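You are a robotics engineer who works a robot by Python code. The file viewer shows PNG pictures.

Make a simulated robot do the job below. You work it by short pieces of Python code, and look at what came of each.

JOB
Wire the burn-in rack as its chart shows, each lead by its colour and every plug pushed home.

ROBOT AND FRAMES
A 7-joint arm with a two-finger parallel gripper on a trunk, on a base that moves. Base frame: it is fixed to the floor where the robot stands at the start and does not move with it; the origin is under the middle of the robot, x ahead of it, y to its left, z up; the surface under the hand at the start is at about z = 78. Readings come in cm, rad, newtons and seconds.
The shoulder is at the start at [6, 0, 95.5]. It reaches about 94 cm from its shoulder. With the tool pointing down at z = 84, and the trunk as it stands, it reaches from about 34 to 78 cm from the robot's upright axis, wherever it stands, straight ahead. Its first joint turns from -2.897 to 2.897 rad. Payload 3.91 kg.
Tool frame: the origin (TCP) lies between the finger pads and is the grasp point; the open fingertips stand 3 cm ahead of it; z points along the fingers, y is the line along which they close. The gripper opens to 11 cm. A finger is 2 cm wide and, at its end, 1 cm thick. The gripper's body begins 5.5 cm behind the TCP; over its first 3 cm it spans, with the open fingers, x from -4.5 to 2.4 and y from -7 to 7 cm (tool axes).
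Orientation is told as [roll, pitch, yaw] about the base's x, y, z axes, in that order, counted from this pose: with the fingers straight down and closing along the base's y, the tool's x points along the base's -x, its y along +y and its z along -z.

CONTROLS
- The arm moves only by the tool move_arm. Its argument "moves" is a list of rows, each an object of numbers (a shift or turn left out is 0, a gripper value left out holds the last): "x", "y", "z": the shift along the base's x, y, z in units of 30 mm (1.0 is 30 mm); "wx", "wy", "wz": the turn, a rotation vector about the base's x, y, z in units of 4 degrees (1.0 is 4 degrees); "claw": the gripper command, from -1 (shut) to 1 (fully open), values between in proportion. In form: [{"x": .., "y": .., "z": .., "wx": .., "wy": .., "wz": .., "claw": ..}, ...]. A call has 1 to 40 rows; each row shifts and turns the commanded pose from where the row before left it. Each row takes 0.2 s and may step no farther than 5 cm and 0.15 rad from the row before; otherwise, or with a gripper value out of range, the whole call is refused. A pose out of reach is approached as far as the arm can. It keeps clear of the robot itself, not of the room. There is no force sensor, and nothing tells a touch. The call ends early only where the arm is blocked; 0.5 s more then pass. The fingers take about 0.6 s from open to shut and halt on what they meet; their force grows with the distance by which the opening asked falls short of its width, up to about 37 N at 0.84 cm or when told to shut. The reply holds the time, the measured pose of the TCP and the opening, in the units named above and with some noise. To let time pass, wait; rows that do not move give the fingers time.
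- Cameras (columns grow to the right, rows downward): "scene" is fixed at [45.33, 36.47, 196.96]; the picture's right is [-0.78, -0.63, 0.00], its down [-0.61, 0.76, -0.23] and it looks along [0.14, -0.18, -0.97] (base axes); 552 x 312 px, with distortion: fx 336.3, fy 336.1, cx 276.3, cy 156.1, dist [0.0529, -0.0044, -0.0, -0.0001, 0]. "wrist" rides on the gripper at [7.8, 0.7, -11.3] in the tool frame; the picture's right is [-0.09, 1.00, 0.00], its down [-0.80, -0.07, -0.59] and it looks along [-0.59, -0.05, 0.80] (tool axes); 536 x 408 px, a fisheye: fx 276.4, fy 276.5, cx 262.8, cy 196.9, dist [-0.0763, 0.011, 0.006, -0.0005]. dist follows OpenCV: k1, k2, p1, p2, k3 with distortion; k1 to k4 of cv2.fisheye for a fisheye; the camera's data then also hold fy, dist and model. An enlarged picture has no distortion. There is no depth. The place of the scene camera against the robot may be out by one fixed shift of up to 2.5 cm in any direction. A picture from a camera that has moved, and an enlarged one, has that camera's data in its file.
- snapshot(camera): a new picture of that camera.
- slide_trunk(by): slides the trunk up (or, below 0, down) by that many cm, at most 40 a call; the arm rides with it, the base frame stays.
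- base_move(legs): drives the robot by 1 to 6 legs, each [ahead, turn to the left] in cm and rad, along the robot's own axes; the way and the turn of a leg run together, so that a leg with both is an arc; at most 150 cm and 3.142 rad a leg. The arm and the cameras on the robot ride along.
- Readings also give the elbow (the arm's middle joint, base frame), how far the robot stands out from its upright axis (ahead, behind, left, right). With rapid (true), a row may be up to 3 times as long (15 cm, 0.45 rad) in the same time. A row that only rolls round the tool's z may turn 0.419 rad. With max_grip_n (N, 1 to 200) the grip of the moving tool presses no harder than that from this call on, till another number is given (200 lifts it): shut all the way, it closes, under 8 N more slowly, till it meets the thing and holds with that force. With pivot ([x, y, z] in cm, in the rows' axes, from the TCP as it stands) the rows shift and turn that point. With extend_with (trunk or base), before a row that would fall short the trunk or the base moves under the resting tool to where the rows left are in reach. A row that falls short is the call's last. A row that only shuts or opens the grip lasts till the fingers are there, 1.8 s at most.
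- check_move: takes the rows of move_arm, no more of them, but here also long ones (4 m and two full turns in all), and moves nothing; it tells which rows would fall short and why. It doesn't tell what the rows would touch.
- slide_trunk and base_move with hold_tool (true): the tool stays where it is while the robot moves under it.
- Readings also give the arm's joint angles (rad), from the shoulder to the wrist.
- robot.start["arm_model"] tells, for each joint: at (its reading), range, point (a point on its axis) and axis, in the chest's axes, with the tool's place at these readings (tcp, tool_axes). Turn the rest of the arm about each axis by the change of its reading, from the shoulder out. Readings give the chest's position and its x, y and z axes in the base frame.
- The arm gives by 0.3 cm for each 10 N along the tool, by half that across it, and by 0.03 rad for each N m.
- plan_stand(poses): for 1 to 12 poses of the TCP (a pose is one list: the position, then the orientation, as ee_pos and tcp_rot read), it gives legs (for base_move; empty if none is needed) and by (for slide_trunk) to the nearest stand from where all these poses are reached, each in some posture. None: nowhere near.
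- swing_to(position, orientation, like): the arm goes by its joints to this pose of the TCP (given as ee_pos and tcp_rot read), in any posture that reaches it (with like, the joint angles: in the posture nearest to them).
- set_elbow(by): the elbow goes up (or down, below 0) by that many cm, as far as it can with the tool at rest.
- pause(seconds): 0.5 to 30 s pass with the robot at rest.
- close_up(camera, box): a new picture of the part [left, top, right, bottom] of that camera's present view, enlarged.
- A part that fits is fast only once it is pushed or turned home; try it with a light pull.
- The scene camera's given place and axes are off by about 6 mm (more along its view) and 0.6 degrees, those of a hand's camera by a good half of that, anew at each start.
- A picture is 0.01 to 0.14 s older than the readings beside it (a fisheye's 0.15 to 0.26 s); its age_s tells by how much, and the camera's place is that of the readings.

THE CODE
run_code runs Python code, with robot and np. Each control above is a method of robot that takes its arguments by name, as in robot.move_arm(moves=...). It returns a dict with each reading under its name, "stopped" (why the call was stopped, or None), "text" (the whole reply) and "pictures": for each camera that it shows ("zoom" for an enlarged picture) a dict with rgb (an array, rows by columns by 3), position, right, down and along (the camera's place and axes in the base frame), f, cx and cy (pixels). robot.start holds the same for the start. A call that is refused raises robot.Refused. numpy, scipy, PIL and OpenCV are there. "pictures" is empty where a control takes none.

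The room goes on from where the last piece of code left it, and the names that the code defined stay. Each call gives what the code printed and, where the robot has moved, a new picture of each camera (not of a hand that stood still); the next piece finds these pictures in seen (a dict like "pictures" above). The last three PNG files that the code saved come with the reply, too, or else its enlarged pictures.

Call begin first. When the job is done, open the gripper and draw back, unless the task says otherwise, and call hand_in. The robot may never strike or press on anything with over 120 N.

Request:
begin()

```text
The code runs in /workdir/runs/start0.
time_s: 0.0
ee_pos: [39.76, -10.71, 119.05]
tcp_rot: [-0.001, -0.003, -0.004]
gripper_width: 10.99
joint angles: [0.447, -0.082, 0.131, 1.592, 0.01, 1.63, -0.316]
elbow: [6.71, 0.32, 133.97]
trunk travel left (down, up): [-40.0, 21.0]
robot x, y, heading: [0.19, 0.11, 0.001]
stands out: [44.7, 25.0, 25.8, 25.8]
chest position: [0.06, 0.05, 95.55]
chest axes: [[1.0, 0.0, 0.0], [0.0, 1.0, -0.0001], [0.0, 0.0001, 1.0]]
at 0 s; pictures: scene, wrist
```

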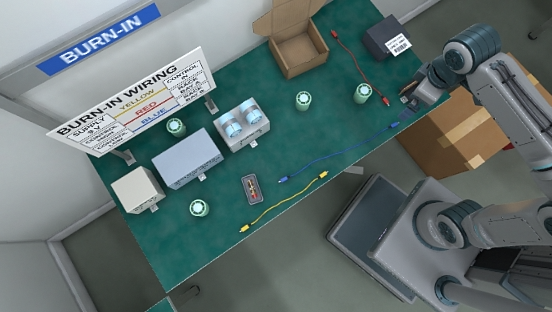

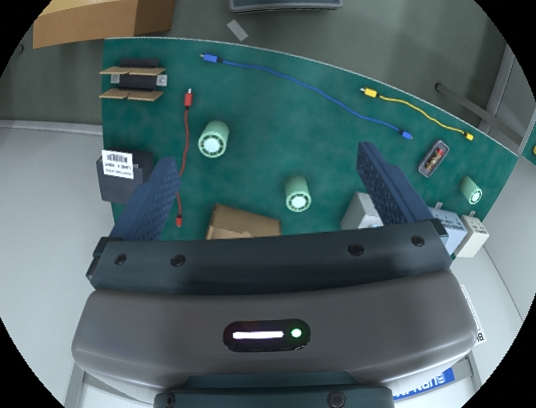

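```python
print(robot.start.keys())
print(robot.start["arm_model"])
from PIL import Image
def save(p,name,s=1):
    im=Image.fromarray(p["rgb"])
    if s!=1: im=im.resize((int(im.width*s),int(im.height*s)),Image.LANCZOS)
    im.save(name)
r=robot.close_up(camera="scene",box=[40,35,230,165]); save(r["pictures"]["zoom"],"a.png")
print({k:v for k,v in r["pictures"]["zoom"].items() if k!='rgb'}, r["pictures"]["zoom"]["rgb"].shape)
r=robot.close_up(camera="scene",box=[100,85,290,235]); save(r["pictures"]["zoom"],"b.png")
r=robot.close_up(camera="scene",box=[220,10,440,240]); save(r["pictures"]["zoom"],"c.png")
for c in ["scene","wrist"]: print({k:v for k,v in robot.start["pictures"][c].items() if k!='rgb'})
```

```text
dict_keys(['stopped', 'text', 'time_s', 'ee_pos', 'tcp_rot', 'gripper_width', 'joint angles', 'elbow', 'trunk travel left (down, up)', 'robot x, y, heading', 'stands out', 'chest position', 'chest axes', 'pictures', 'arm_model'])
{'at': [0.44768, -0.08186, 0.13038, 1.59122, 0.01012, 1.63014, -0.31573], 'range': [[-2.86234, 2.86234], [-1.46608, 2.05949], [-2.56563, 2.56563], [0.03491, 2.56563], [-2.86234, 2.86234], [-2.00713, 2.00713], [-3.00197, 3.00197]], 'point': [[6.0, 0.0, -15.99], [6.0, 0.0, 0.01], [5.16, 0.4, 11.37], [6.78, 0.16, 38.19], [17.19, -3.21, 42.64], [39.77, -10.62, 44.08], [39.77, -10.62, 37.08]], 'axis': [[0.0, 0.0001, -1.0], [0.4328, 0.9015, 0.0001], [-0.0737, 0.0353, 0.9967], [0.3124, 0.9499, -0.0106], [0.9484, -0.3112, 0.0606], [0.3118, 0.9502, -0.0005], [0.0011, -0.0009, -1.0]], 'slides': [False, False, False, False, False, False, False], 'tcp': [39.79, -10.64, 23.58], 'tool_axes': [[-1.0, 0.0014, -0.0011], [0.0014, 1.0, -0.0009], [0.0011, -0.0009, -1.0]]}
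{'position': array([ 45.33,  36.47, 196.96]), 'right': array([-0.7762, -0.6304,  0.    ]), 'down': array([-0.6141,  0.7561, -0.2264]), 'along': array([ 0.1427, -0.1758, -0.974 ]), 'f': 819.2, 'cx': 612.8, 'cy': 292.7, 'age_s': 0.045} (315, 552, 3)
{'position': array([ 45.33,  36.47, 196.96]), 'right': array([-0.7762, -0.6304,  0.    ]), 'down': array([-0.6141,  0.7561, -0.2264]), 'along': array([ 0.1427, -0.1758, -0.974 ]), 'f': 336.3, 'cx': 276.3, 'cy': 156.1, 'fy': 336.1, 'dist': array([ 0.0529, -0.0044, -0.    , -0.0001,  0.    ]), 'model': 'radial', 'age_s': 0.045}
{'position': array([ 31.92,  -9.94, 130.52]), 'right': array([8.92e-02, 9.96e-01, 3.00e-04]), 'down': array([ 0.8004, -0.0719,  0.5953]), 'along': array([ 0.5929, -0.0528, -0.8035]), 'f': 276.4, 'cx': 262.8, 'cy': 196.9, 'fy': 276.5, 'dist': array([-0.0763,  0.011 ,  0.006 , -0.0005]), 'model': 'fisheye', 'age_s': 0.181}
at 0 s; pictures: a.png, b.png, c.png
```

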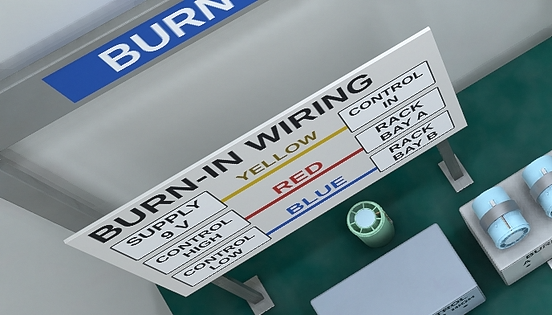

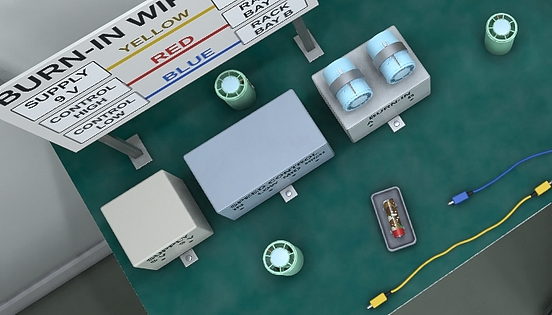

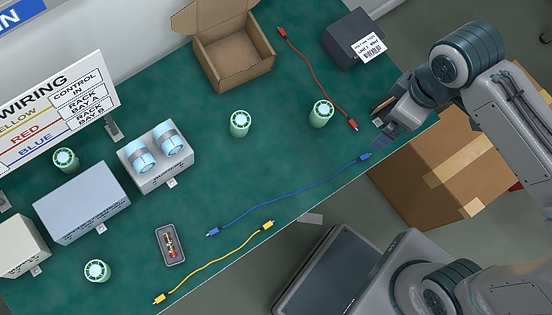

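```python
r=robot.close_up(camera="scene",box=[110,150,202,222]); save(r["pictures"]["zoom"],"a.png",2)
r=robot.close_up(camera="scene",box=[190,100,282,182]); save(r["pictures"]["zoom"],"b.png",2)
r=robot.close_up(camera="scene",box=[70,50,220,160]); save(r["pictures"]["zoom"],"c.png",2)
```

```text
at 0 s; pictures: a.png, b.png, c.png
```

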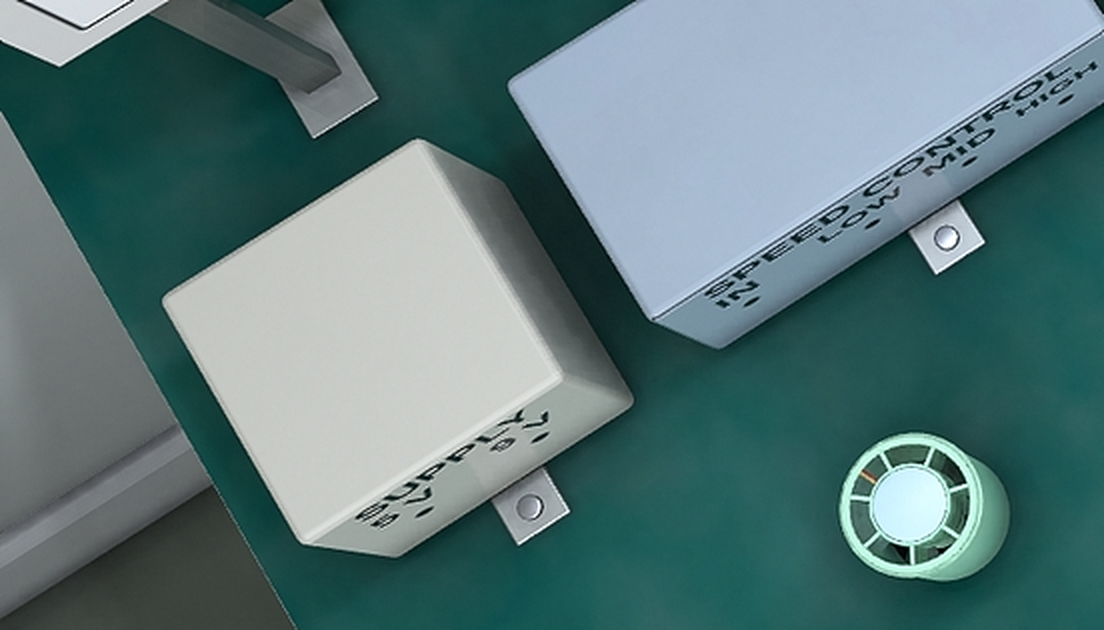

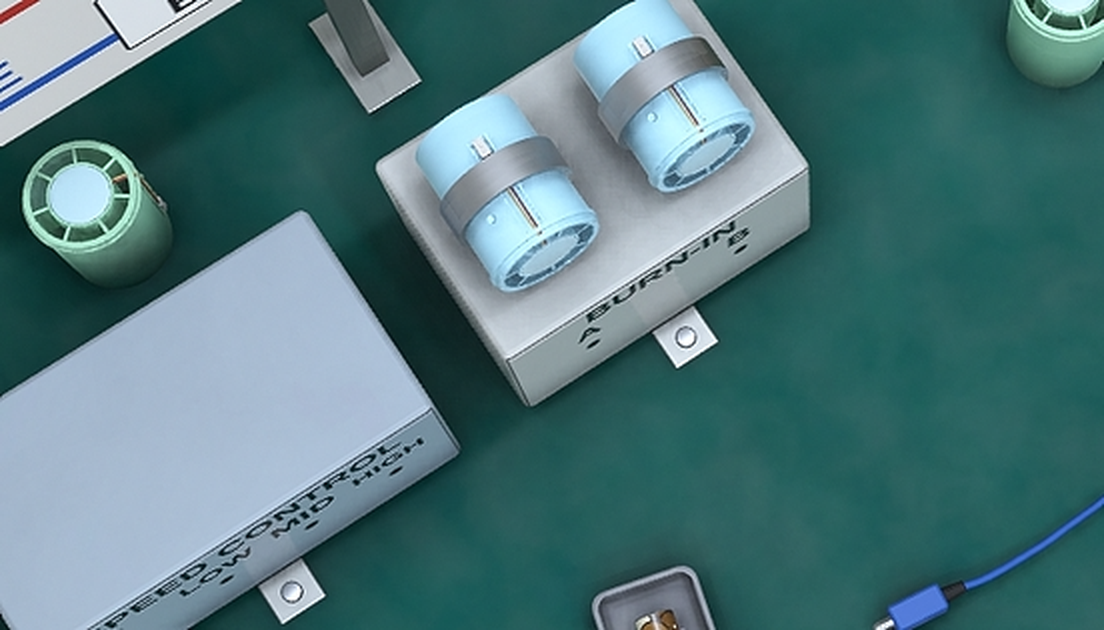

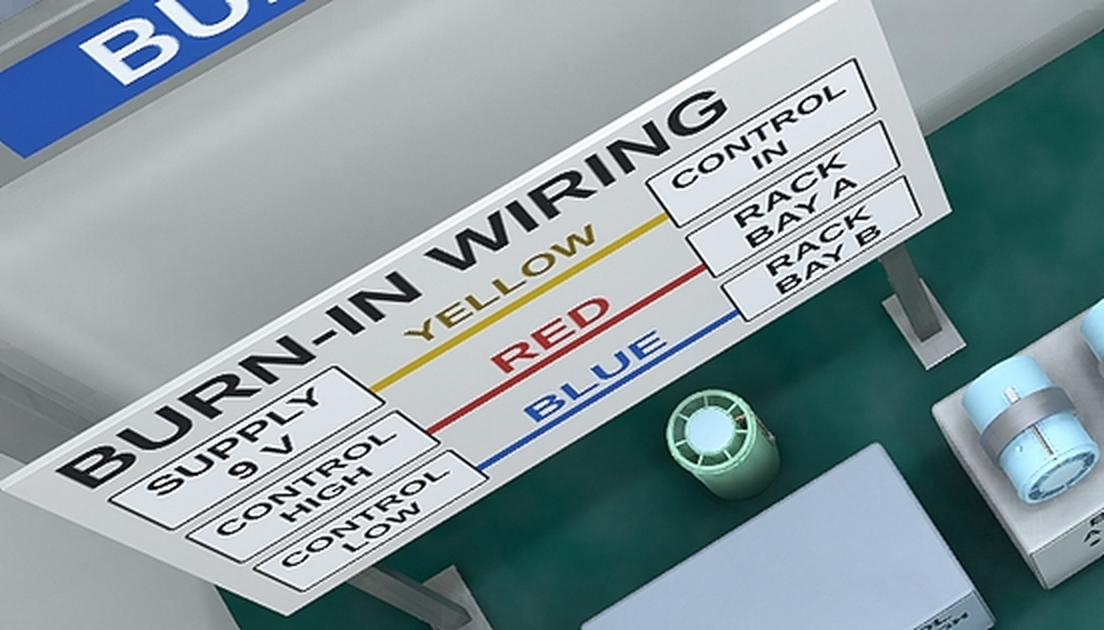

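```python
import cv2
from scipy.spatial.transform import Rotation as Rot
np.set_printoptions(precision=3,suppress=True,linewidth=150)
def ray(p,u,v):
    f=p["f"]; fy=p.get("fy",f)
    K=np.array([[f,0,p["cx"]],[0,fy,p["cy"]],[0,0,1.]])
    m=p.get("model")
    pt=np.array([[[u,v]]],float)
    if m=="fisheye": x,y=cv2.fisheye.undistortPoints(pt,K,np.array(p["dist"],float))[0,0]
    elif m=="radial": x,y=cv2.undistortPoints(pt,K,np.array(p["dist"],float))[0,0]
    else: x,y=(u-p["cx"])/f,(v-p["cy"])/fy
    d=x*np.array(p["right"])+y*np.array(p["down"])+np.array(p["along"])
    return np.array(p["position"],float),d/np.linalg.norm(d)
def atz(p,u,v,z):
    o,d=ray(p,u,v); return o+d*(z-o[2])/d[2]
def proj(p,X):
    X=np.atleast_2d(np.array(X,float))-np.array(p["position"])
    c=np.stack([X@np.array(p["right"]),X@np.array(p["down"]),X@np.array(p["along"])],1)
    f=p["f"]; fy=p.get("fy",f)
    K=np.array([[f,0,p["cx"]],[0,fy,p["cy"]],[0,0,1.]])
    m=p.get("model")
    if m=="fisheye": return cv2.fisheye.projectPoints(c[None],np.zeros(3),np.zeros(3),K,np.array(p["dist"],float))[0][0]
    if m=="radial": return cv2.projectPoints(c,np.zeros(3),np.zeros(3),K,np.array(p["dist"],float))[0][:,0]
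    return np.stack([f*c[:,0]/c[:,2]+p["cx"],fy*c[:,1]/c[:,2]+p["cy"]],1)
S=robot.start["pictures"]["scene"]
pts=dict(yelA=(244,229),yelB=(323,175),bluA=(283,180),bluB=(396,124),redA=(334,34),redB=(386,101),tray=(252,188),fan1=(201,209),fan2=(304,104),fan3=(364,96),fan4=(177,128),
 sup_fl=(143,213),sup_fr=(165,196),ctl_fl=(176,190),ctl_fr=(224,158),rack_fl=(234,153),rack_fr=(270,130),table_c=(167,293),table_e=(400,135))
for k,(u,v) in pts.items(): print(k,atz(S,u,v,78))
```

```text
yelA [55.124 42.061 78.   ]
yelB [45.395  9.853 78.   ]
bluA [55.373 20.297 78.   ]
bluB [ 36.159 -22.273  78.   ]
redA [ 76.238 -37.58   78.   ]
redB [ 44.213 -27.402  78.   ]
tray [62.12 29.47 78.  ]
fan1 [71.2   46.289 78.   ]
fan2 [67.363 -7.196 78.   ]
fan3 [ 51.772 -23.903  78.   ]
fan4 [97.868 29.809 78.   ]
sup_fl [85.822 59.802 78.   ]
sup_fr [84.024 50.815 78.   ]
ctl_fl [82.493 46.866 78.   ]
ctl_fr [77.017 27.49  78.   ]
rack_fl [75.428 23.796 78.   ]
rack_fr [70.816  8.772 78.   ]
table_c [61.503 73.342 78.   ]
table_e [ 32.624 -19.693  78.   ]
at 0 s; pictures: none, as the robot has not moved
```

```python
def cu(cam,box): return robot.close_up(camera=cam,box=[int(round(b)) for b in box])["pictures"]["zoom"]
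def montage(ps,name,cols=2,s=1):
    ims=[p["rgb"] if isinstance(p,dict) else p for p in ps]
    h=max(i.shape[0] for i in ims); w=max(i.shape[1] for i in ims)
    rows=(len(ims)+cols-1)//cols
    M=np.zeros((rows*h,cols*w,3),np.uint8)
    for k,i in enumerate(ims): M[(k//cols)*h:(k//cols)*h+i.shape[0],(k%cols)*w:(k%cols)*w+i.shape[1]]=i
    save({"rgb":M},name,s)
def cuc(cam,u,v,zoom=6):
    W,H=(552,312) if cam=="scene" else (536,408)
    w,h=W/zoom,H/zoom
    u=min(max(u,w/2),W-w/2); v=min(max(v,h/2),H-h/2)
    return cu(cam,[u-w/2,v-h/2,u+w/2,v+h/2])
ps=[cuc("wrist",*uv) for uv in [(200,78),(372,94),(180,215),(430,145)]]
montage(ps,"a.png")
print({k:v for k,v in ps[0].items() if k!='rgb'}, ps[0]["rgb"].shape)
save(cu("scene",[140,130,460,312]),"b.png",2)
```

```text
{'position': array([ 31.92,  -9.94, 130.52]), 'right': array([0.089, 0.996, 0.   ]), 'down': array([ 0.8  , -0.072,  0.595]), 'along': array([ 0.593, -0.053, -0.803]), 'f': 1279.6, 'cx': 621.7, 'cy': 913.8, 'age_s': 0.181} (536, 536, 3)
at 0 s; pictures: a.png, b.png
```

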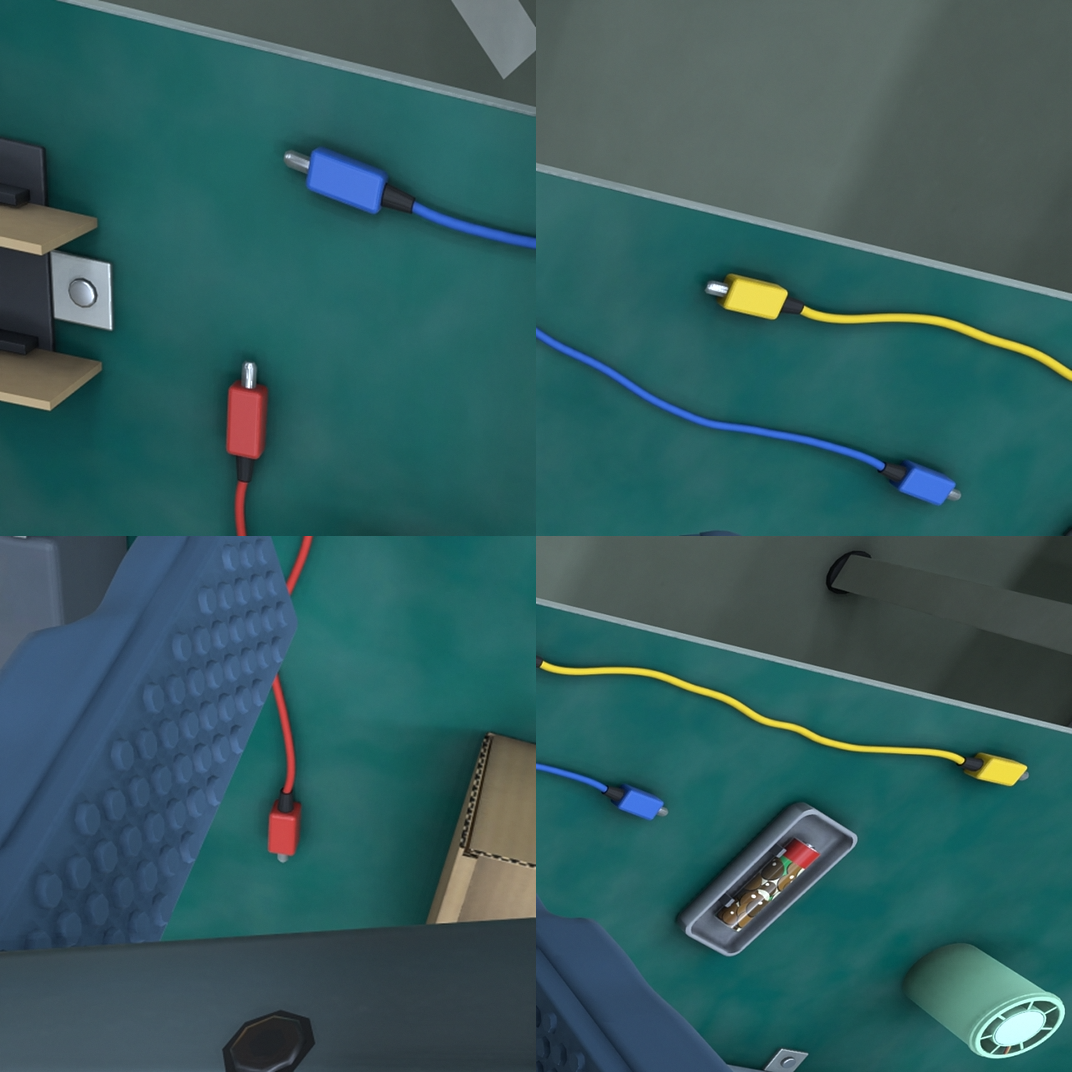

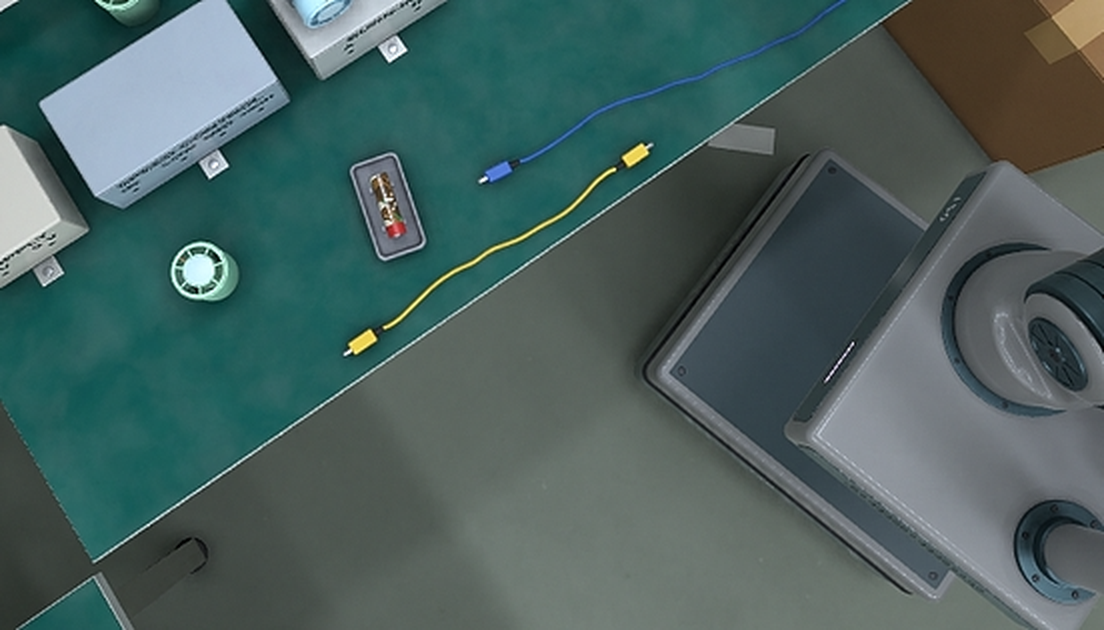

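```python
z1=cu("scene",[370,40,552,200]); save(z1,"a.png",2)
z2=cu("wrist",[20,0,360,100]); save(z2,"b.png",2)
for z in (0,20,30,40,50):
    print(z,[atz(S,*uv,z)[:2] for uv in [(397,137),(429,178),(476,168),(327,237),(377,173),(415,303),(196,290)]])
```

```text
0 [array([ 24.97, -54.35]), array([ -3.61 , -45.274]), array([-21.209, -67.324]), array([22.146, 19.382]), array([ 21.47 , -28.663]), array([-34.753,  16.873]), array([60.894, 86.675])]
20 [array([ 27.038, -45.128]), array([  1.359, -36.973]), array([-14.452, -56.784]), array([24.5  , 21.117]), array([ 23.892, -22.049]), array([-26.621,  18.863]), array([59.313, 81.577])]
30 [array([ 28.071, -40.517]), array([  3.844, -32.823]), array([-11.074, -51.514]), array([25.677, 21.985]), array([ 25.104, -18.742]), array([-22.555,  19.858]), array([58.523, 79.028])]
40 [array([ 29.105, -35.905]), array([  6.329, -28.673]), array([ -7.696, -46.245]), array([26.854, 22.853]), array([ 26.315, -15.435]), array([-18.489,  20.853]), array([57.733, 76.479])]
50 [array([ 30.139, -31.294]), array([  8.814, -24.522]), array([ -4.318, -40.975]), array([28.031, 23.72 ]), array([ 27.527, -12.128]), array([-14.423,  21.848]), array([56.943, 73.93 ])]
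at 0 s; pictures: a.png, b.png
```

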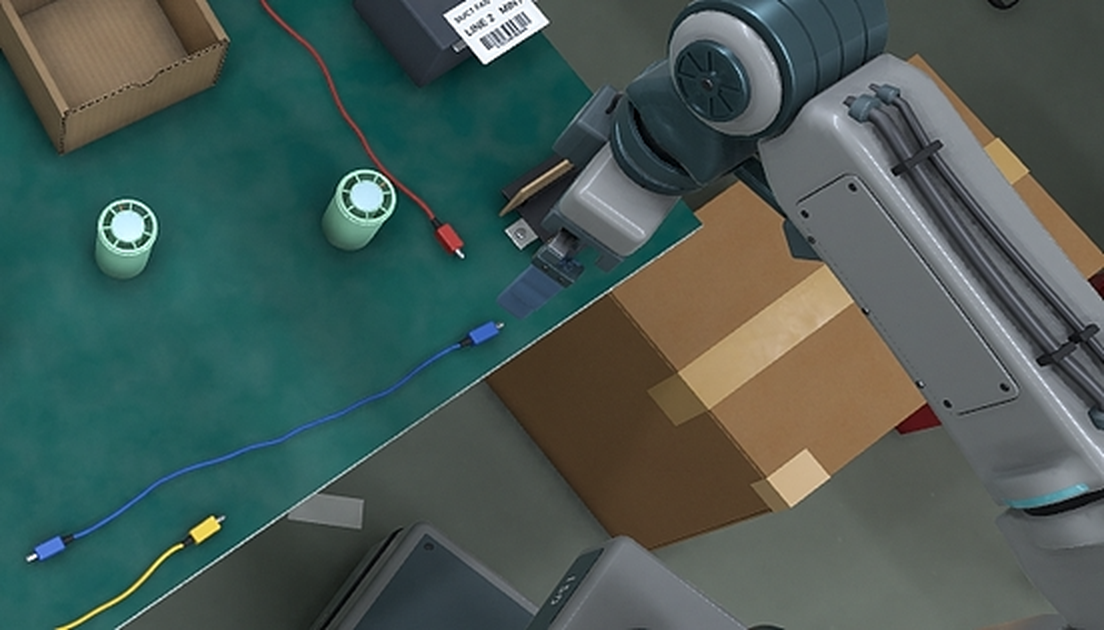

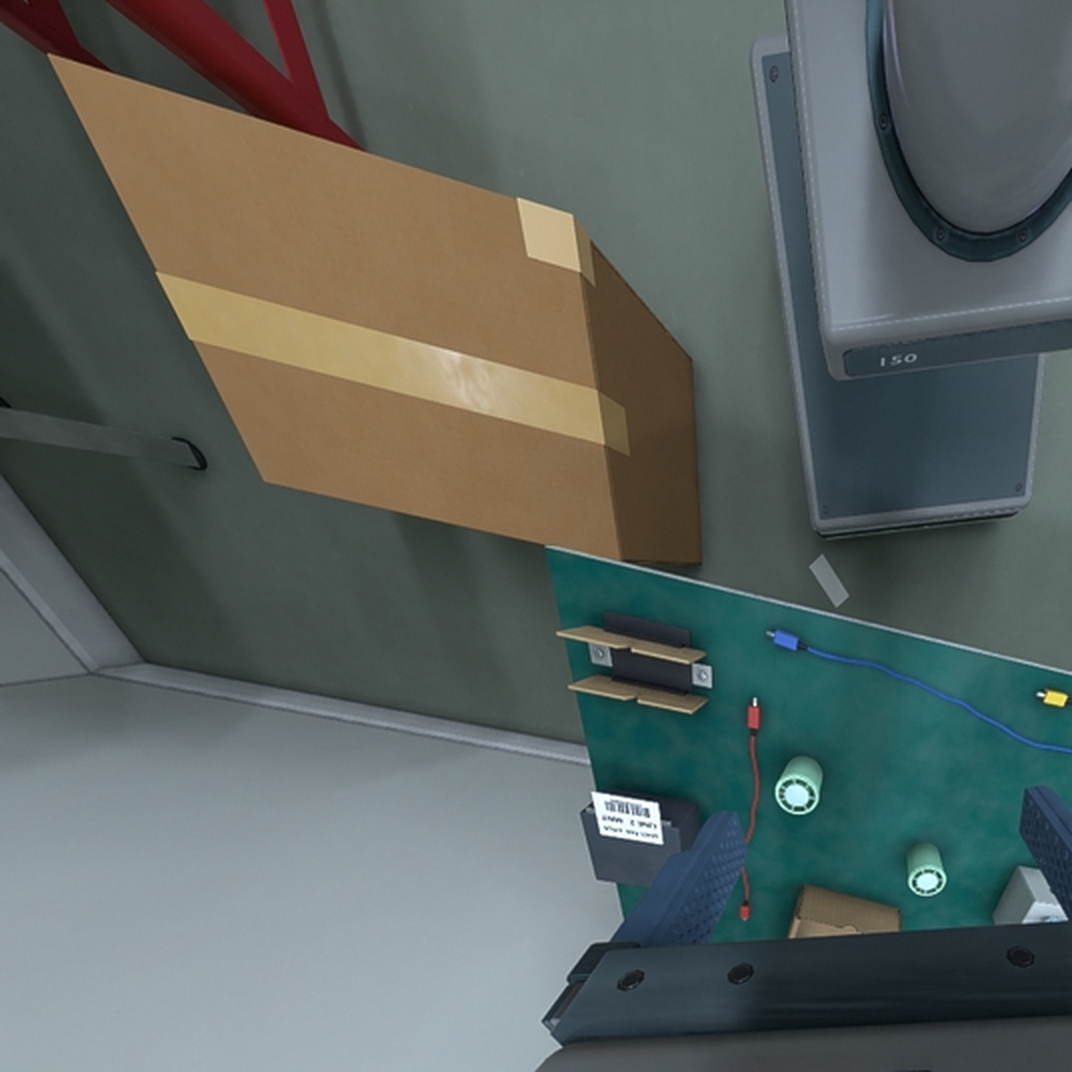

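```python
HD=np.radians(-17.0)
N=np.array([np.cos(HD),np.sin(HD),0]); T=np.array([-np.sin(HD),np.cos(HD),0]); Z=np.array([0,0,1.])
def nt(X): X=np.array(X,float); return np.stack([X@N,X@T,X[...,2]],-1)
def W(n,t,z): return n*N+t*T+z*Z
g=W(3,41,0); a=np.arctan2(g[1],g[0]); d=np.hypot(g[0],g[1])
print(a,d)
r=robot.base_move(legs=[[0,a],[d,0],[0,HD-a]])
print(r["text"])
```

```text
1.2010497886527411 41.10960958218893
time_s: 9.1
ee_pos: [49.3, 13.7, 119.04]
tcp_rot: [0.001, -0.002, -0.357]
gripper_width: 10.99
joint angles: [0.449, -0.082, 0.129, 1.592, 0.01, 1.63, -0.318]
elbow: [22.2, 35.37, 133.79]
trunk travel left (down, up): [-40.0, 21.0]
robot x, y, heading: [15.94, 37.45, -0.355]
stands out: [44.7, 25.9, 25.8, 25.8]
chest position: [15.65, 37.62, 95.5]
chest axes: [[0.9372, -0.3487, 0.0], [0.3487, 0.9372, 0.0], [0.0, 0.0, 1.0]]
at 9 s; pictures: scene, wrist
```

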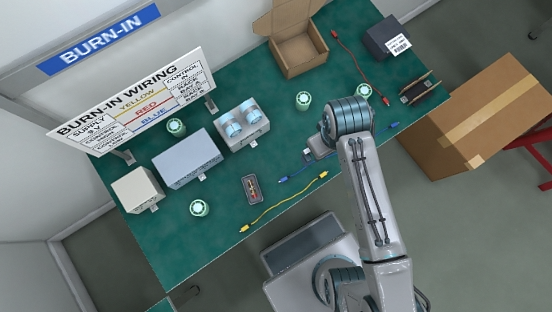

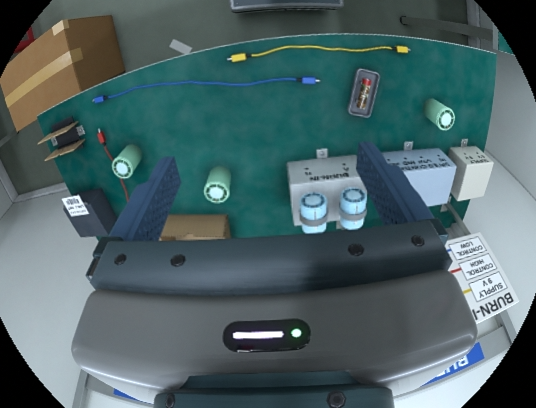

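```python
R0=np.diag([-1.,1,-1])
def Rof(rpy): return Rot.from_euler("xyz",rpy).as_matrix()@R0
def rpyof(R): return Rot.from_matrix(R@R0.T).as_euler("xyz")
def RT(yaw_deg,tilt_deg,roll_deg=0):  # yaw relative to bench normal
    return Rof([np.radians(roll_deg),-np.radians(tilt_deg),HD+np.radians(yaw_deg)])
class St: pass
st=St()
def upd(r,sync=False):
    st.r=r; st.p=np.array(r["ee_pos"],float); st.R=Rof(r["tcp_rot"]); st.q=np.array(r["joint angles"]); st.w=r["gripper_width"]
    if sync or r.get("stopped"): st.cp=st.p.copy(); st.cR=st.R.copy()
upd(r,True)
def rows_to(p0,Ra,p1,Rb,step=3.0,rstep=0.12,claw=None):
    dp=np.array(p1)-p0; rv=Rot.from_matrix(Rb@Ra.T).as_rotvec()
    n=int(max(1,np.ceil(np.linalg.norm(dp)/step-1e-9),np.ceil(np.linalg.norm(rv)/rstep-1e-9)))
    row=dict(x=dp[0]/3/n,y=dp[1]/3/n,z=dp[2]/3/n,wx=np.degrees(rv[0])/4/n,wy=np.degrees(rv[1])/4/n,wz=np.degrees(rv[2])/4/n)
    row={k:float(v) for k,v in row.items()}
    if claw is not None: row["claw"]=float(claw)
    return [dict(row) for _ in range(n)]
def show(tag=""):
    e=rpyof(st.R)
    print(tag,"t",st.r["time_s"],"ntz",nt(st.p),"err",nt(st.p-st.cp),"roll/tilt/yaw",np.degrees([e[0],-e[1],e[2]-HD]).round(1),"rerr",np.degrees(Rot.from_matrix(st.R@st.cR.T).as_rotvec()).round(2),"w",st.w,"q",st.q.round(2),"STOP "+str(st.r["stopped"]) if st.r["stopped"] else "")
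def path(wps,step=3.0,rstep=0.12,claw=None,check=True,quiet=False,**kw):
    rows=[]; p,R=st.cp,st.cR
    for w in wps:
        p1=p if w[0] is None else np.array(w[0],float); R1=R if w[1] is None else w[1]
        rows+=rows_to(p,R,p1,R1,step,rstep,claw); p,R=p1,R1
    for i in range(0,len(rows),40):
        r=robot.move_arm(moves=rows[i:i+40],**kw)
        upd(r)
        if r["stopped"]:
            print(r["text"]); show(); raise RuntimeError("stopped")
    st.cp,st.cR=p.copy(),R.copy()
    if not quiet: show()
    return r
def go(p=None,R=None,**kw): return path([(p,R)],**kw)
def chk(wps):
    rows=[]; p,R=st.cp,st.cR
    for w in wps:
        p1=p if w[0] is None else np.array(w[0],float); R1=R if w[1] is None else w[1]
        rows+=rows_to(p,R,p1,R1,1e3,1.5); p,R=p1,R1
    r=robot.check_move(moves=rows); print(r["text"]); return r
def clawv(w): return 2*w/11-1
def grip(w,n=3,**kw):
    r=robot.move_arm(moves=[dict(claw=float(clawv(w)))]+[dict() for _ in range(n-1)],**kw); upd(r); show("grip"); return r
chk([(W(56,38,98),RT(0,25))])
r=go(W(56,38,98),RT(0,25))
print(r["text"]); print(r["pictures"].keys())
```

```text
every row is in reach
 t 11.4 ntz [55.899 38.046 98.07 ] err [-0.101  0.046  0.07 ] roll/tilt/yaw [-0.2 24.7 -0. ] rerr [-0.06  0.34 -0.09] w 10.99 q [ 0.27  0.07  0.28  2.1  -0.    0.54 -0.04] 
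time_s: 11.4
ee_pos: [64.58, 20.04, 98.07]
tcp_rot: [-0.003, -0.431, -0.297]
gripper_width: 10.99
joint angles: [0.269, 0.072, 0.283, 2.1, -0.003, 0.543, -0.045]
elbow: [27.01, 32.22, 133.07]
joints allow a turn about the tool's z of: [3.142, -2.967]
trunk travel left (down, up): [-40.0, 21.0]
robot x, y, heading: [15.94, 37.45, -0.354]
stands out: [54.5, 25.9, 25.8, 25.8]
chest position: [15.64, 37.62, 95.51]
chest axes: [[0.9376, -0.3476, 0.0002], [0.3476, 0.9376, 0.0], [-0.0002, 0.0001, 1.0]]
dict_keys([])
at 11 s; pictures: scene, wrist
```

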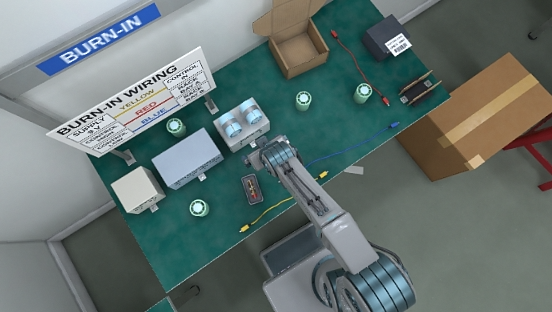

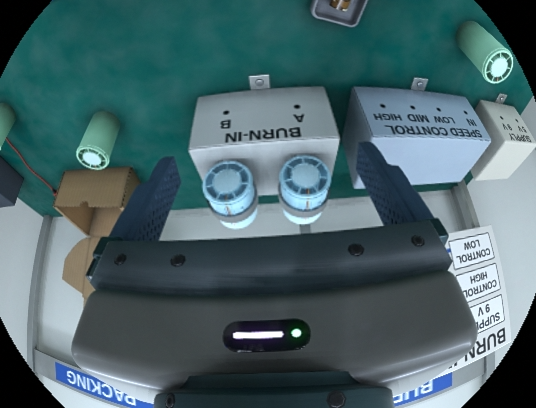

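```python
ps=[cuc("wrist",226,113),cuc("wrist",297,107),cuc("wrist",425,110,4),cuc("wrist",490,120)]
montage([p["rgb"][::-1,::-1] for p in ps],"a.png")
for p in ps: print({k:v for k,v in p.items() if k!='rgb'})
for i in range(5):
    r=robot.snapshot(camera="wrist"); p=r["pictures"]["wrist"]; print(r.get("ee_pos"),r.get("tcp_rot"),p["position"],p["along"].tolist(), r.get("joint angles"), r.get("time_s"))
print(r["text"])
for i in range(4):
    r=robot.pause(seconds=0.5); print(r["ee_pos"],r["tcp_rot"],r["joint angles"])
```

```text
{'position': array([ 53.46,  24.09, 105.04]), 'right': array([0.368, 0.929, 0.035]), 'down': array([ 0.438, -0.206,  0.875]), 'along': array([ 0.82 , -0.307, -0.483]), 'f': 1463.4, 'cx': 488.9, 'cy': 753.6, 'age_s': 0.196}
{'position': array([ 53.46,  24.09, 105.04]), 'right': array([0.368, 0.929, 0.035]), 'down': array([ 0.438, -0.206,  0.875]), 'along': array([ 0.82 , -0.307, -0.483]), 'f': 1455.5, 'cx': 61.8, 'cy': 788.2, 'age_s': 0.196}
{'position': array([ 53.46,  24.09, 105.04]), 'right': array([0.368, 0.929, 0.035]), 'down': array([ 0.438, -0.206,  0.875]), 'along': array([ 0.82 , -0.307, -0.483]), 'f': 502.0, 'cx': -183.5, 'cy': 518.7, 'age_s': 0.196}
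{'position': array([ 53.46,  24.09, 105.04]), 'right': array([0.368, 0.929, 0.035]), 'down': array([ 0.438, -0.206,  0.875]), 'along': array([ 0.82 , -0.307, -0.483]), 'f': 274.7, 'cx': -53.3, 'cy': 589.0, 'age_s': 0.196}
None None [ 53.46  24.09 105.04] [0.8204, -0.3067, -0.4827] None None
None None [ 53.46  24.09 105.04] [0.8204, -0.3067, -0.4827] None None
None None [ 53.46  24.09 105.04] [0.8204, -0.3067, -0.4827] None None
None None [ 53.46  24.09 105.04] [0.8204, -0.3067, -0.4827] None None
None None [ 53.46  24.09 105.04] [0.8204, -0.3067, -0.4827] None None
taken
[64.63, 20.04, 98.03] [-0.003, -0.431, -0.297] [0.269, 0.073, 0.283, 2.1, -0.003, 0.541, -0.045]
[64.62, 20.03, 98.04] [-0.003, -0.431, -0.297] [0.269, 0.073, 0.283, 2.1, -0.003, 0.541, -0.045]
[64.62, 20.04, 98.04] [-0.003, -0.431, -0.297] [0.269, 0.073, 0.283, 2.1, -0.003, 0.541, -0.045]
[64.62, 20.04, 98.04] [-0.003, -0.431, -0.297] [0.269, 0.073, 0.283, 2.1, -0.003, 0.541, -0.045]
at 13 s; pictures: scene, wrist, a.png
```

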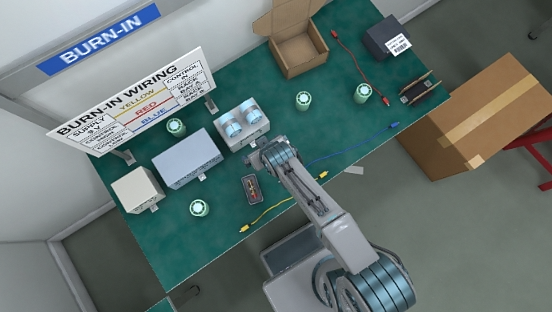

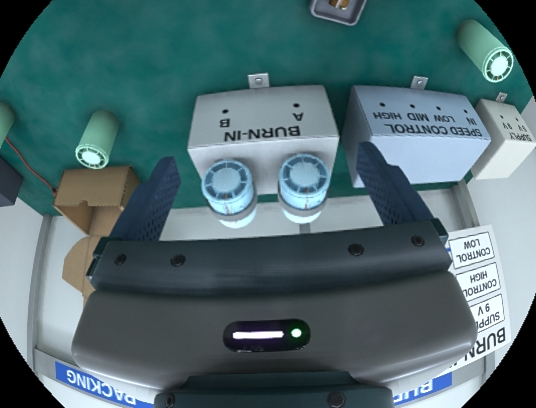

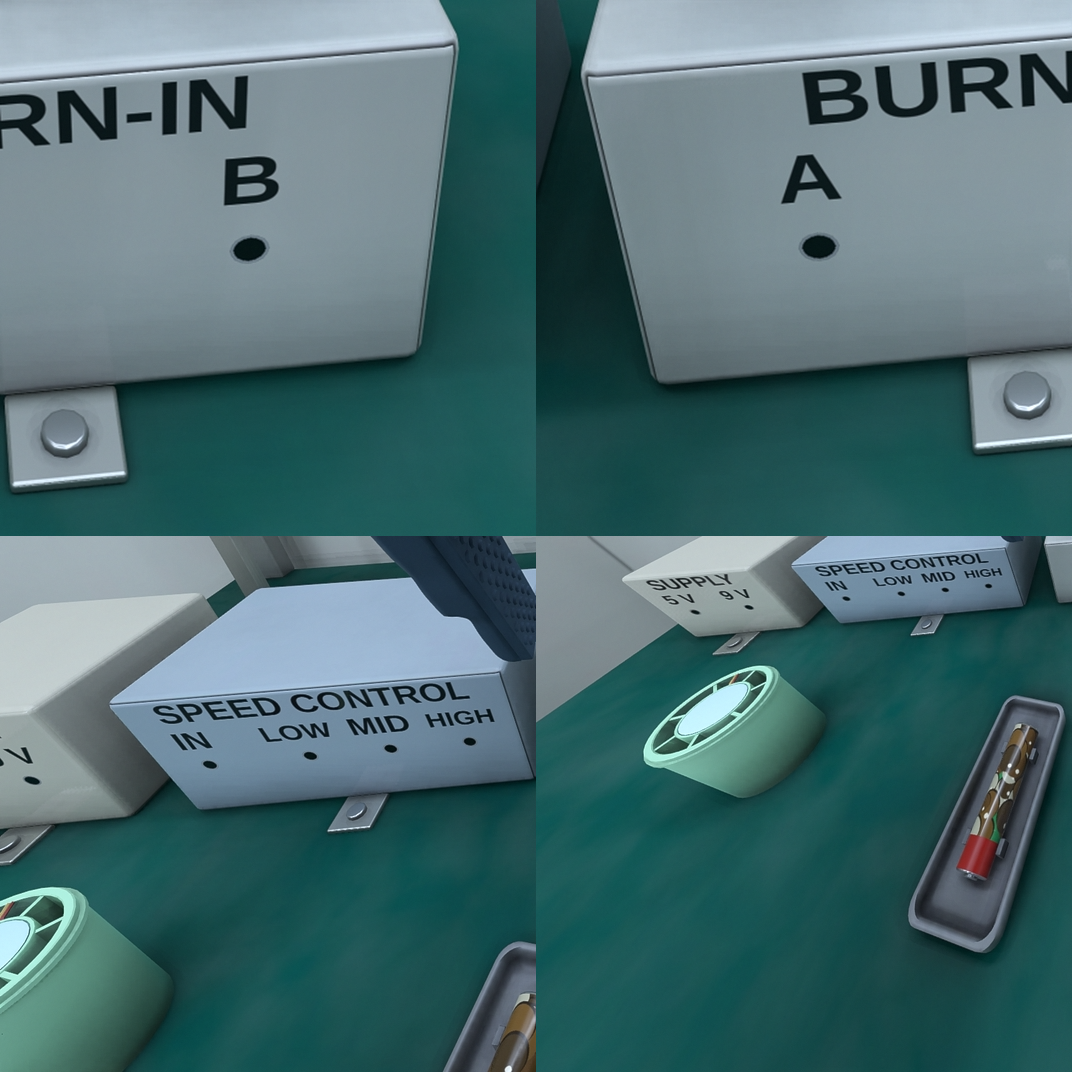

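```python
def settle(t=0.6):
    r=robot.pause(seconds=t); upd(r); return r
def wsnap():
    p=robot.snapshot(camera="wrist")["pictures"]["wrist"]; p["tp"]=st.p.copy(); p["tR"]=st.R.copy(); return p
def wzoom(u,v,half=30):
    b=[max(0,u-half),max(0,v-half),min(536,u+half),min(408,v+half)]
    p=cu("wrist",b); p["tp"]=st.p.copy(); p["tR"]=st.R.copy(); return p
def atn(p,u,v,n):
    o,d=ray(p,u,v); return o+d*(n-o@N)/(d@N)
Wp=wsnap()
SOCK0={k:atn(Wp,*uv,65.3) for k,uv in dict(B=(225,111),A=(296,105),HIGH=(382,104),MID=(413,106),LOW=(438,108),IN=(467,111),V9=(502,117),V5=(517,120)).items()}
for k in SOCK0: print(k,nt(SOCK0[k]))
def find_sock(p,uv,dist,tol=1.0):
    g=cv2.cvtColor(p["rgb"],cv2.COLOR_RGB2GRAY).astype(float)
    s=p["f"]/dist
    x0,y0=uv; h,w=g.shape
    yy,xx=np.mgrid[:h,:w]; near=(xx-x0)**2+(yy-y0)**2<(1.5*s)**2
    if near.sum()<50: return None
    bg=np.median(g[near]); lo=np.percentile(g[near],0.5)
    m=(g<(bg+lo)/2).astype(np.uint8)
    n,l,stt,c=cv2.connectedComponentsWithStats(m)
    best=None
    for i in range(1,n):
        if stt[i,4]<20: continue
        if stt[i,0]==0 or stt[i,1]==0 or stt[i,0]+stt[i,2]>=w or stt[i,1]+stt[i,3]>=h: continue
        cs,_=cv2.findContours((l==i).astype(np.uint8),cv2.RETR_EXTERNAL,cv2.CHAIN_APPROX_NONE)
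        if len(cs[0])<8: continue
        (ex,ey),(a,b),an=cv2.fitEllipse(cs[0])
        fill=stt[i,4]/(np.pi*(a+1)*(b+1)/4)
        if not(0.93<fill<1.07) or max(a,b)<0.35*s or max(a,b)>2*s: continue
        d=np.hypot(c[i,0]-x0,c[i,1]-y0)
        if d<tol*s and (best is None or d<best[0]): best=(d,c[i].copy(),(a+1)/s,(b+1)/s)
    return best
OBS=[]
def observe(socks,pred,projf=proj,tol=1.0,verbose=True):
    P=wsnap(); out=[]
    for k in socks:
        X=pred[k]; uv=projf(P,X)[0]
        if not(30<uv[0]<506 and 25<uv[1]<232) or np.hypot(uv[0]-263,uv[1]-197)>235: continue
        z=wzoom(uv[0],uv[1],32)
        dep=(X-z["position"])@z["along"]
        b=find_sock(z,projf(z,X)[0],dep,tol)
        if b is None:
            if verbose: print("  miss",k)
            continue
        OBS.append(dict(k=k,uv=b[1],f=z["f"],cx=z["cx"],cy=z["cy"],tp=st.p.copy(),tR=st.R.copy(),cam={q:np.array(z[q]) for q in("position","right","down","along")}))
        out.append(z)
        if verbose: print("  ",k,b[1].round(1),"off px",round(b[0],1),"size",round(b[2],3),round(b[3],3))
    return out
zs=observe(["B","A","HIGH","MID","LOW"],SOCK0)
```

```text
B [65.3   33.469 81.83 ]
A [65.3   41.548 81.809]
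HIGH [65.3   52.177 81.733]
MID [65.3   56.748 81.797]
LOW [65.3   61.028 81.774]
IN [65.3   66.975 81.695]
V9 [65.3   76.076 81.833]
V5 [65.3   81.011 81.898]
   B [286.2 292.4] off px 5.3 size 0.466 0.672
   A [256.2 293.3] off px 5.3 size 0.471 0.678
   HIGH [234.5 304.1] off px 5.0 size 0.45 0.71
   MID [220.6 304.1] off px 4.3 size 0.437 0.727
   LOW [220.5 305. ] off px 3.6 size 0.423 0.758
at 13 s; pictures: 038_zoom.png, 039_zoom.png, 040_zoom.png
```

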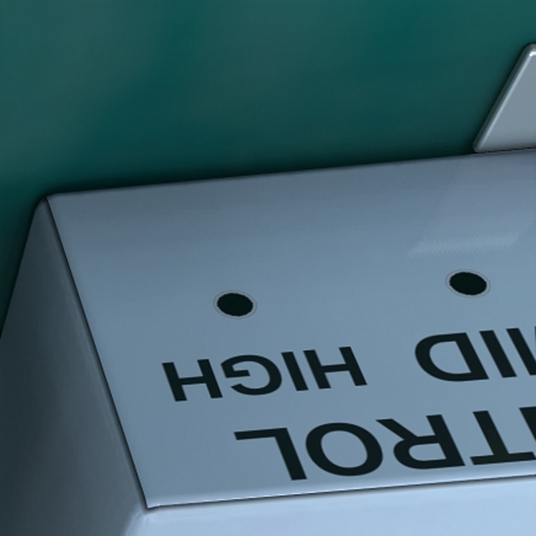

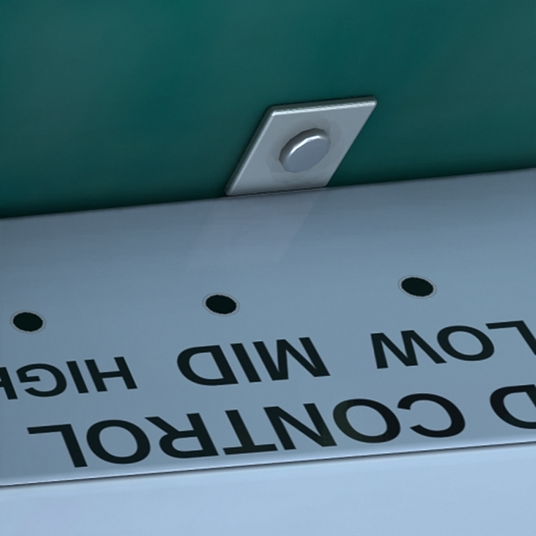

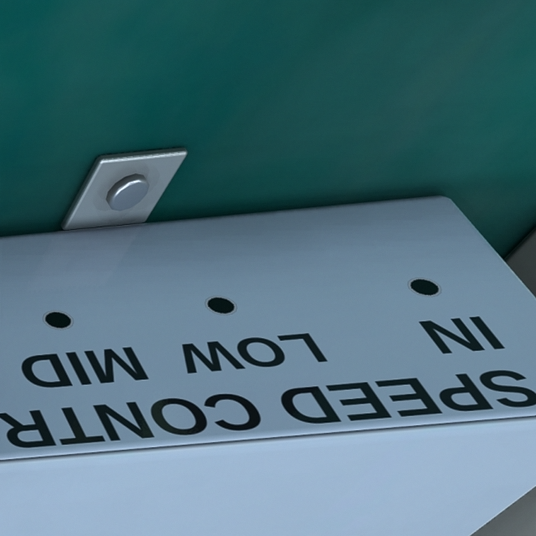

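```python
ALL=list(SOCK0)
poses=[(W(52,45,92),RT(0,35)),(W(55,44,93),RT(35,20)),(W(55,46,94),RT(-35,20)),(W(56,57,95),RT(0,10,15)),(W(54,57,93),RT(0,35,-15)),(W(56,70,94),RT(-25,25)),(W(57,72,93),RT(20,25)),(W(57,74,94),RT(0,15)),(W(55,62,102),RT(0,15))]
chk(poses)
for p,R in poses:
    go(p,R); settle(0.8); observe(ALL,SOCK0,tol=1.0)
```

```text
every row is in reach
 t 14.8 ntz [51.871 45.065 92.08 ] err [-0.129  0.065  0.08 ] roll/tilt/yaw [ 0.2 35.  -0.2] rerr [ 0.15  0.01 -0.15] w 10.99 q [-0.02  0.04  0.21  2.41 -0.86  0.13  0.99] 
  miss B
   A [269.8 287.6] off px 11.7 size 0.58 0.67
   HIGH [245.2 303.9] off px 17.5 size 0.571 0.675
  miss MID
   LOW [226.1 304.5] off px 11.7 size 0.555 0.706
   IN [197.6 309.4] off px 27.3 size 0.545 0.73
   V9 [196.6 303. ] off px 12.4 size 0.529 0.787
 t 17.3 ntz [54.933 44.077 92.88 ] err [-0.067  0.077 -0.12 ] roll/tilt/yaw [-0.2 19.9 35.2] rerr [-0.19  0.06  0.1 ] w 10.99 q [ 0.5   0.21  0.62  2.11  0.12  0.58 -0.68] 
   B [303.6 289.8] off px 7.9 size 0.475 0.819
   A [287.3 273. ] off px 8.2 size 0.473 0.711
   HIGH [273.8 272.5] off px 7.0 size 0.425 0.666
   MID [260.6 264.2] off px 9.1 size 0.402 0.668
   LOW [268.2 267. ] off px 11.2 size 0.375 0.671
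   IN [242.8 255.3] off px 10.5 size 0.349 0.684
  miss V9
  miss V5
 t 20.7 ntz [54.86  45.926 93.94 ] err [-0.14  -0.074 -0.06 ] roll/tilt/yaw [ -0.4  20.1 -35.1] rerr [-0.27  0.26 -0.28] w 10.99 q [-0.08  0.19  0.25  2.06 -0.48  0.73  1.22] 
   B [258.5 282.2] off px 16.2 size 0.381 0.66
   A [239.8 294.1] off px 21.3 size 0.421 0.676
   HIGH [218.1 315.5] off px 27.5 size 0.447 0.761
   MID [195.9 323.2] off px 32.9 size 0.446 0.836
   LOW [191.4 327.2] off px 19.3 size 0.441 0.948
 t 23.3 ntz [55.956 56.98  94.98 ] err [-0.044 -0.02  -0.02 ] roll/tilt/yaw [15.  10.   0.4] rerr [-0.03  0.04  0.38] w 10.99 q [0.14 0.29 0.55 1.92 0.07 0.73 0.23] 
   B [312.  254.2] off px 5.3 size 0.377 0.881
   A [297.8 264.1] off px 5.6 size 0.402 0.778
   HIGH [279.1 274. ] off px 4.8 size 0.425 0.688
   MID [265.7 272.7] off px 12.7 size 0.42 0.675
   LOW [262.7 268.7] off px 4.6 size 0.412 0.67
   IN [223.2 283.8] off px 27.1 size 0.399 0.676
   V9 [227.5 284. ] off px 10.5 size 0.365 0.722
   V5 [227.9 285.9] off px 8.9 size 0.344 0.747
 t 25.7 ntz [53.97 57.01 92.93] err [-0.03  0.01 -0.07] roll/tilt/yaw [-15.2  34.9   0.3] rerr [-0.11  0.15  0.16] w 10.99 q [-0.48  0.23  0.2   2.14 -1.06  0.7   1.5 ] 
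   B [297.1 296.5] off px 9.6 size 0.47 0.667
   A [279.3 299.7] off px 13.0 size 0.508 0.666
   HIGH [256.5 296. ] off px 19.9 size 0.543 0.663
   MID [226.8 295.9] off px 26.0 size 0.556 0.676
   LOW [230.6 297.6] off px 16.2 size 0.564 0.695
   IN [187.1 303.8] off px 44.3 size 0.564 0.725
   V9 [198.6 295.4] off px 19.1 size 0.557 0.829
 t 28.0 ntz [55.711 69.924 93.97 ] err [-0.289 -0.076 -0.03 ] roll/tilt/yaw [ -0.2  25.1 -24.7] rerr [-0.22  0.07  0.25] w 10.99 q [-0.56  0.44  0.29  1.72 -0.67  0.94  1.58] 
   B [287.3 265.3] off px 13.0 size 0.307 0.697
   A [275.7 275.1] off px 16.8 size 0.272 0.666
   HIGH [243.1 240.6] off px 56.1 size 0.099 0.474
   MID [252.5 292.7] off px 32.5 size 0.403 0.656
   LOW [254.3 288.4] off px 26.6 size 0.427 0.658
   IN [207.6 315.9] off px 64.8 size 0.448 0.668
   V9 [193.7 315.5] off px 45.3 size 0.484 0.739
   V5 [192.5 317.4] off px 32.5 size 0.48 0.804
 t 30.7 ntz [57.037 71.981 92.94 ] err [ 0.037 -0.019 -0.06 ] roll/tilt/yaw [-0.1 25.  20. ] rerr [-0.05 -0.04 -0.04] w 10.99 q [-0.27  0.44  0.54  1.82 -0.65  0.61  0.8 ] 
   HIGH [304.3 300.8] off px 20.2 size 0.472 0.883
   MID [289.7 294.6] off px 28.0 size 0.486 0.812
   LOW [285.9 295.5] off px 19.2 size 0.494 0.759
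   IN [236.  287.5] off px 58.3 size 0.5 0.716
   V9 [237.5 273.1] off px 27.4 size 0.487 0.68
   V5 [238.6 268.3] off px 18.8 size 0.465 0.677
 t 32.7 ntz [57.059 73.86  94.   ] err [ 0.059 -0.14   0.   ] roll/tilt/yaw [-0.2 14.8 -0.1] rerr [-0.11  0.2  -0.18] w 10.99 q [-0.39  0.53  0.49  1.58 -0.52  0.95  1.02] 
   A [308.4 281.1] off px 10.4 size 0.344 0.838
   HIGH [286.5 284.3] off px 16.4 size 0.371 0.755
   MID [274.9 282.2] off px 23.4 size 0.391 0.724
   LOW [277.9 283.3] off px 17.5 size 0.407 0.705
   IN [229.3 288.1] off px 53.6 size 0.427 0.679
   V9 [228.8 269.1] off px 32.7 size 0.445 0.678
   V5 [227.8 269.2] off px 27.2 size 0.438 0.693
 t 34.9 ntz [ 55.052  62.057 101.84 ] err [ 0.052  0.057 -0.16 ] roll/tilt/yaw [-0.1 15.  -0. ] rerr [-0.04  0.06 -0.03] w 10.99 q [-0.12  0.24  0.52  1.76 -0.31  0.97  0.71] 
   B [309.  289.7] off px 5.2 size 0.341 0.767
   A [297.2 290.7] off px 6.0 size 0.366 0.717
   HIGH [284.  284.7] off px 7.6 size 0.383 0.674
   MID [263.8 279.4] off px 15.3 size 0.388 0.666
   LOW [268.1 272.7] off px 7.4 size 0.39 0.664
   IN [222.8 287.9] off px 32.3 size 0.391 0.673
   V9 [223.  290.4] off px 16.0 size 0.385 0.713
   V5 [221.5 291.1] off px 11.9 size 0.376 0.74
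at 36 s; pictures: scene, wrist, 130_zoom.png, 131_zoom.png, 132_zoom.png
```

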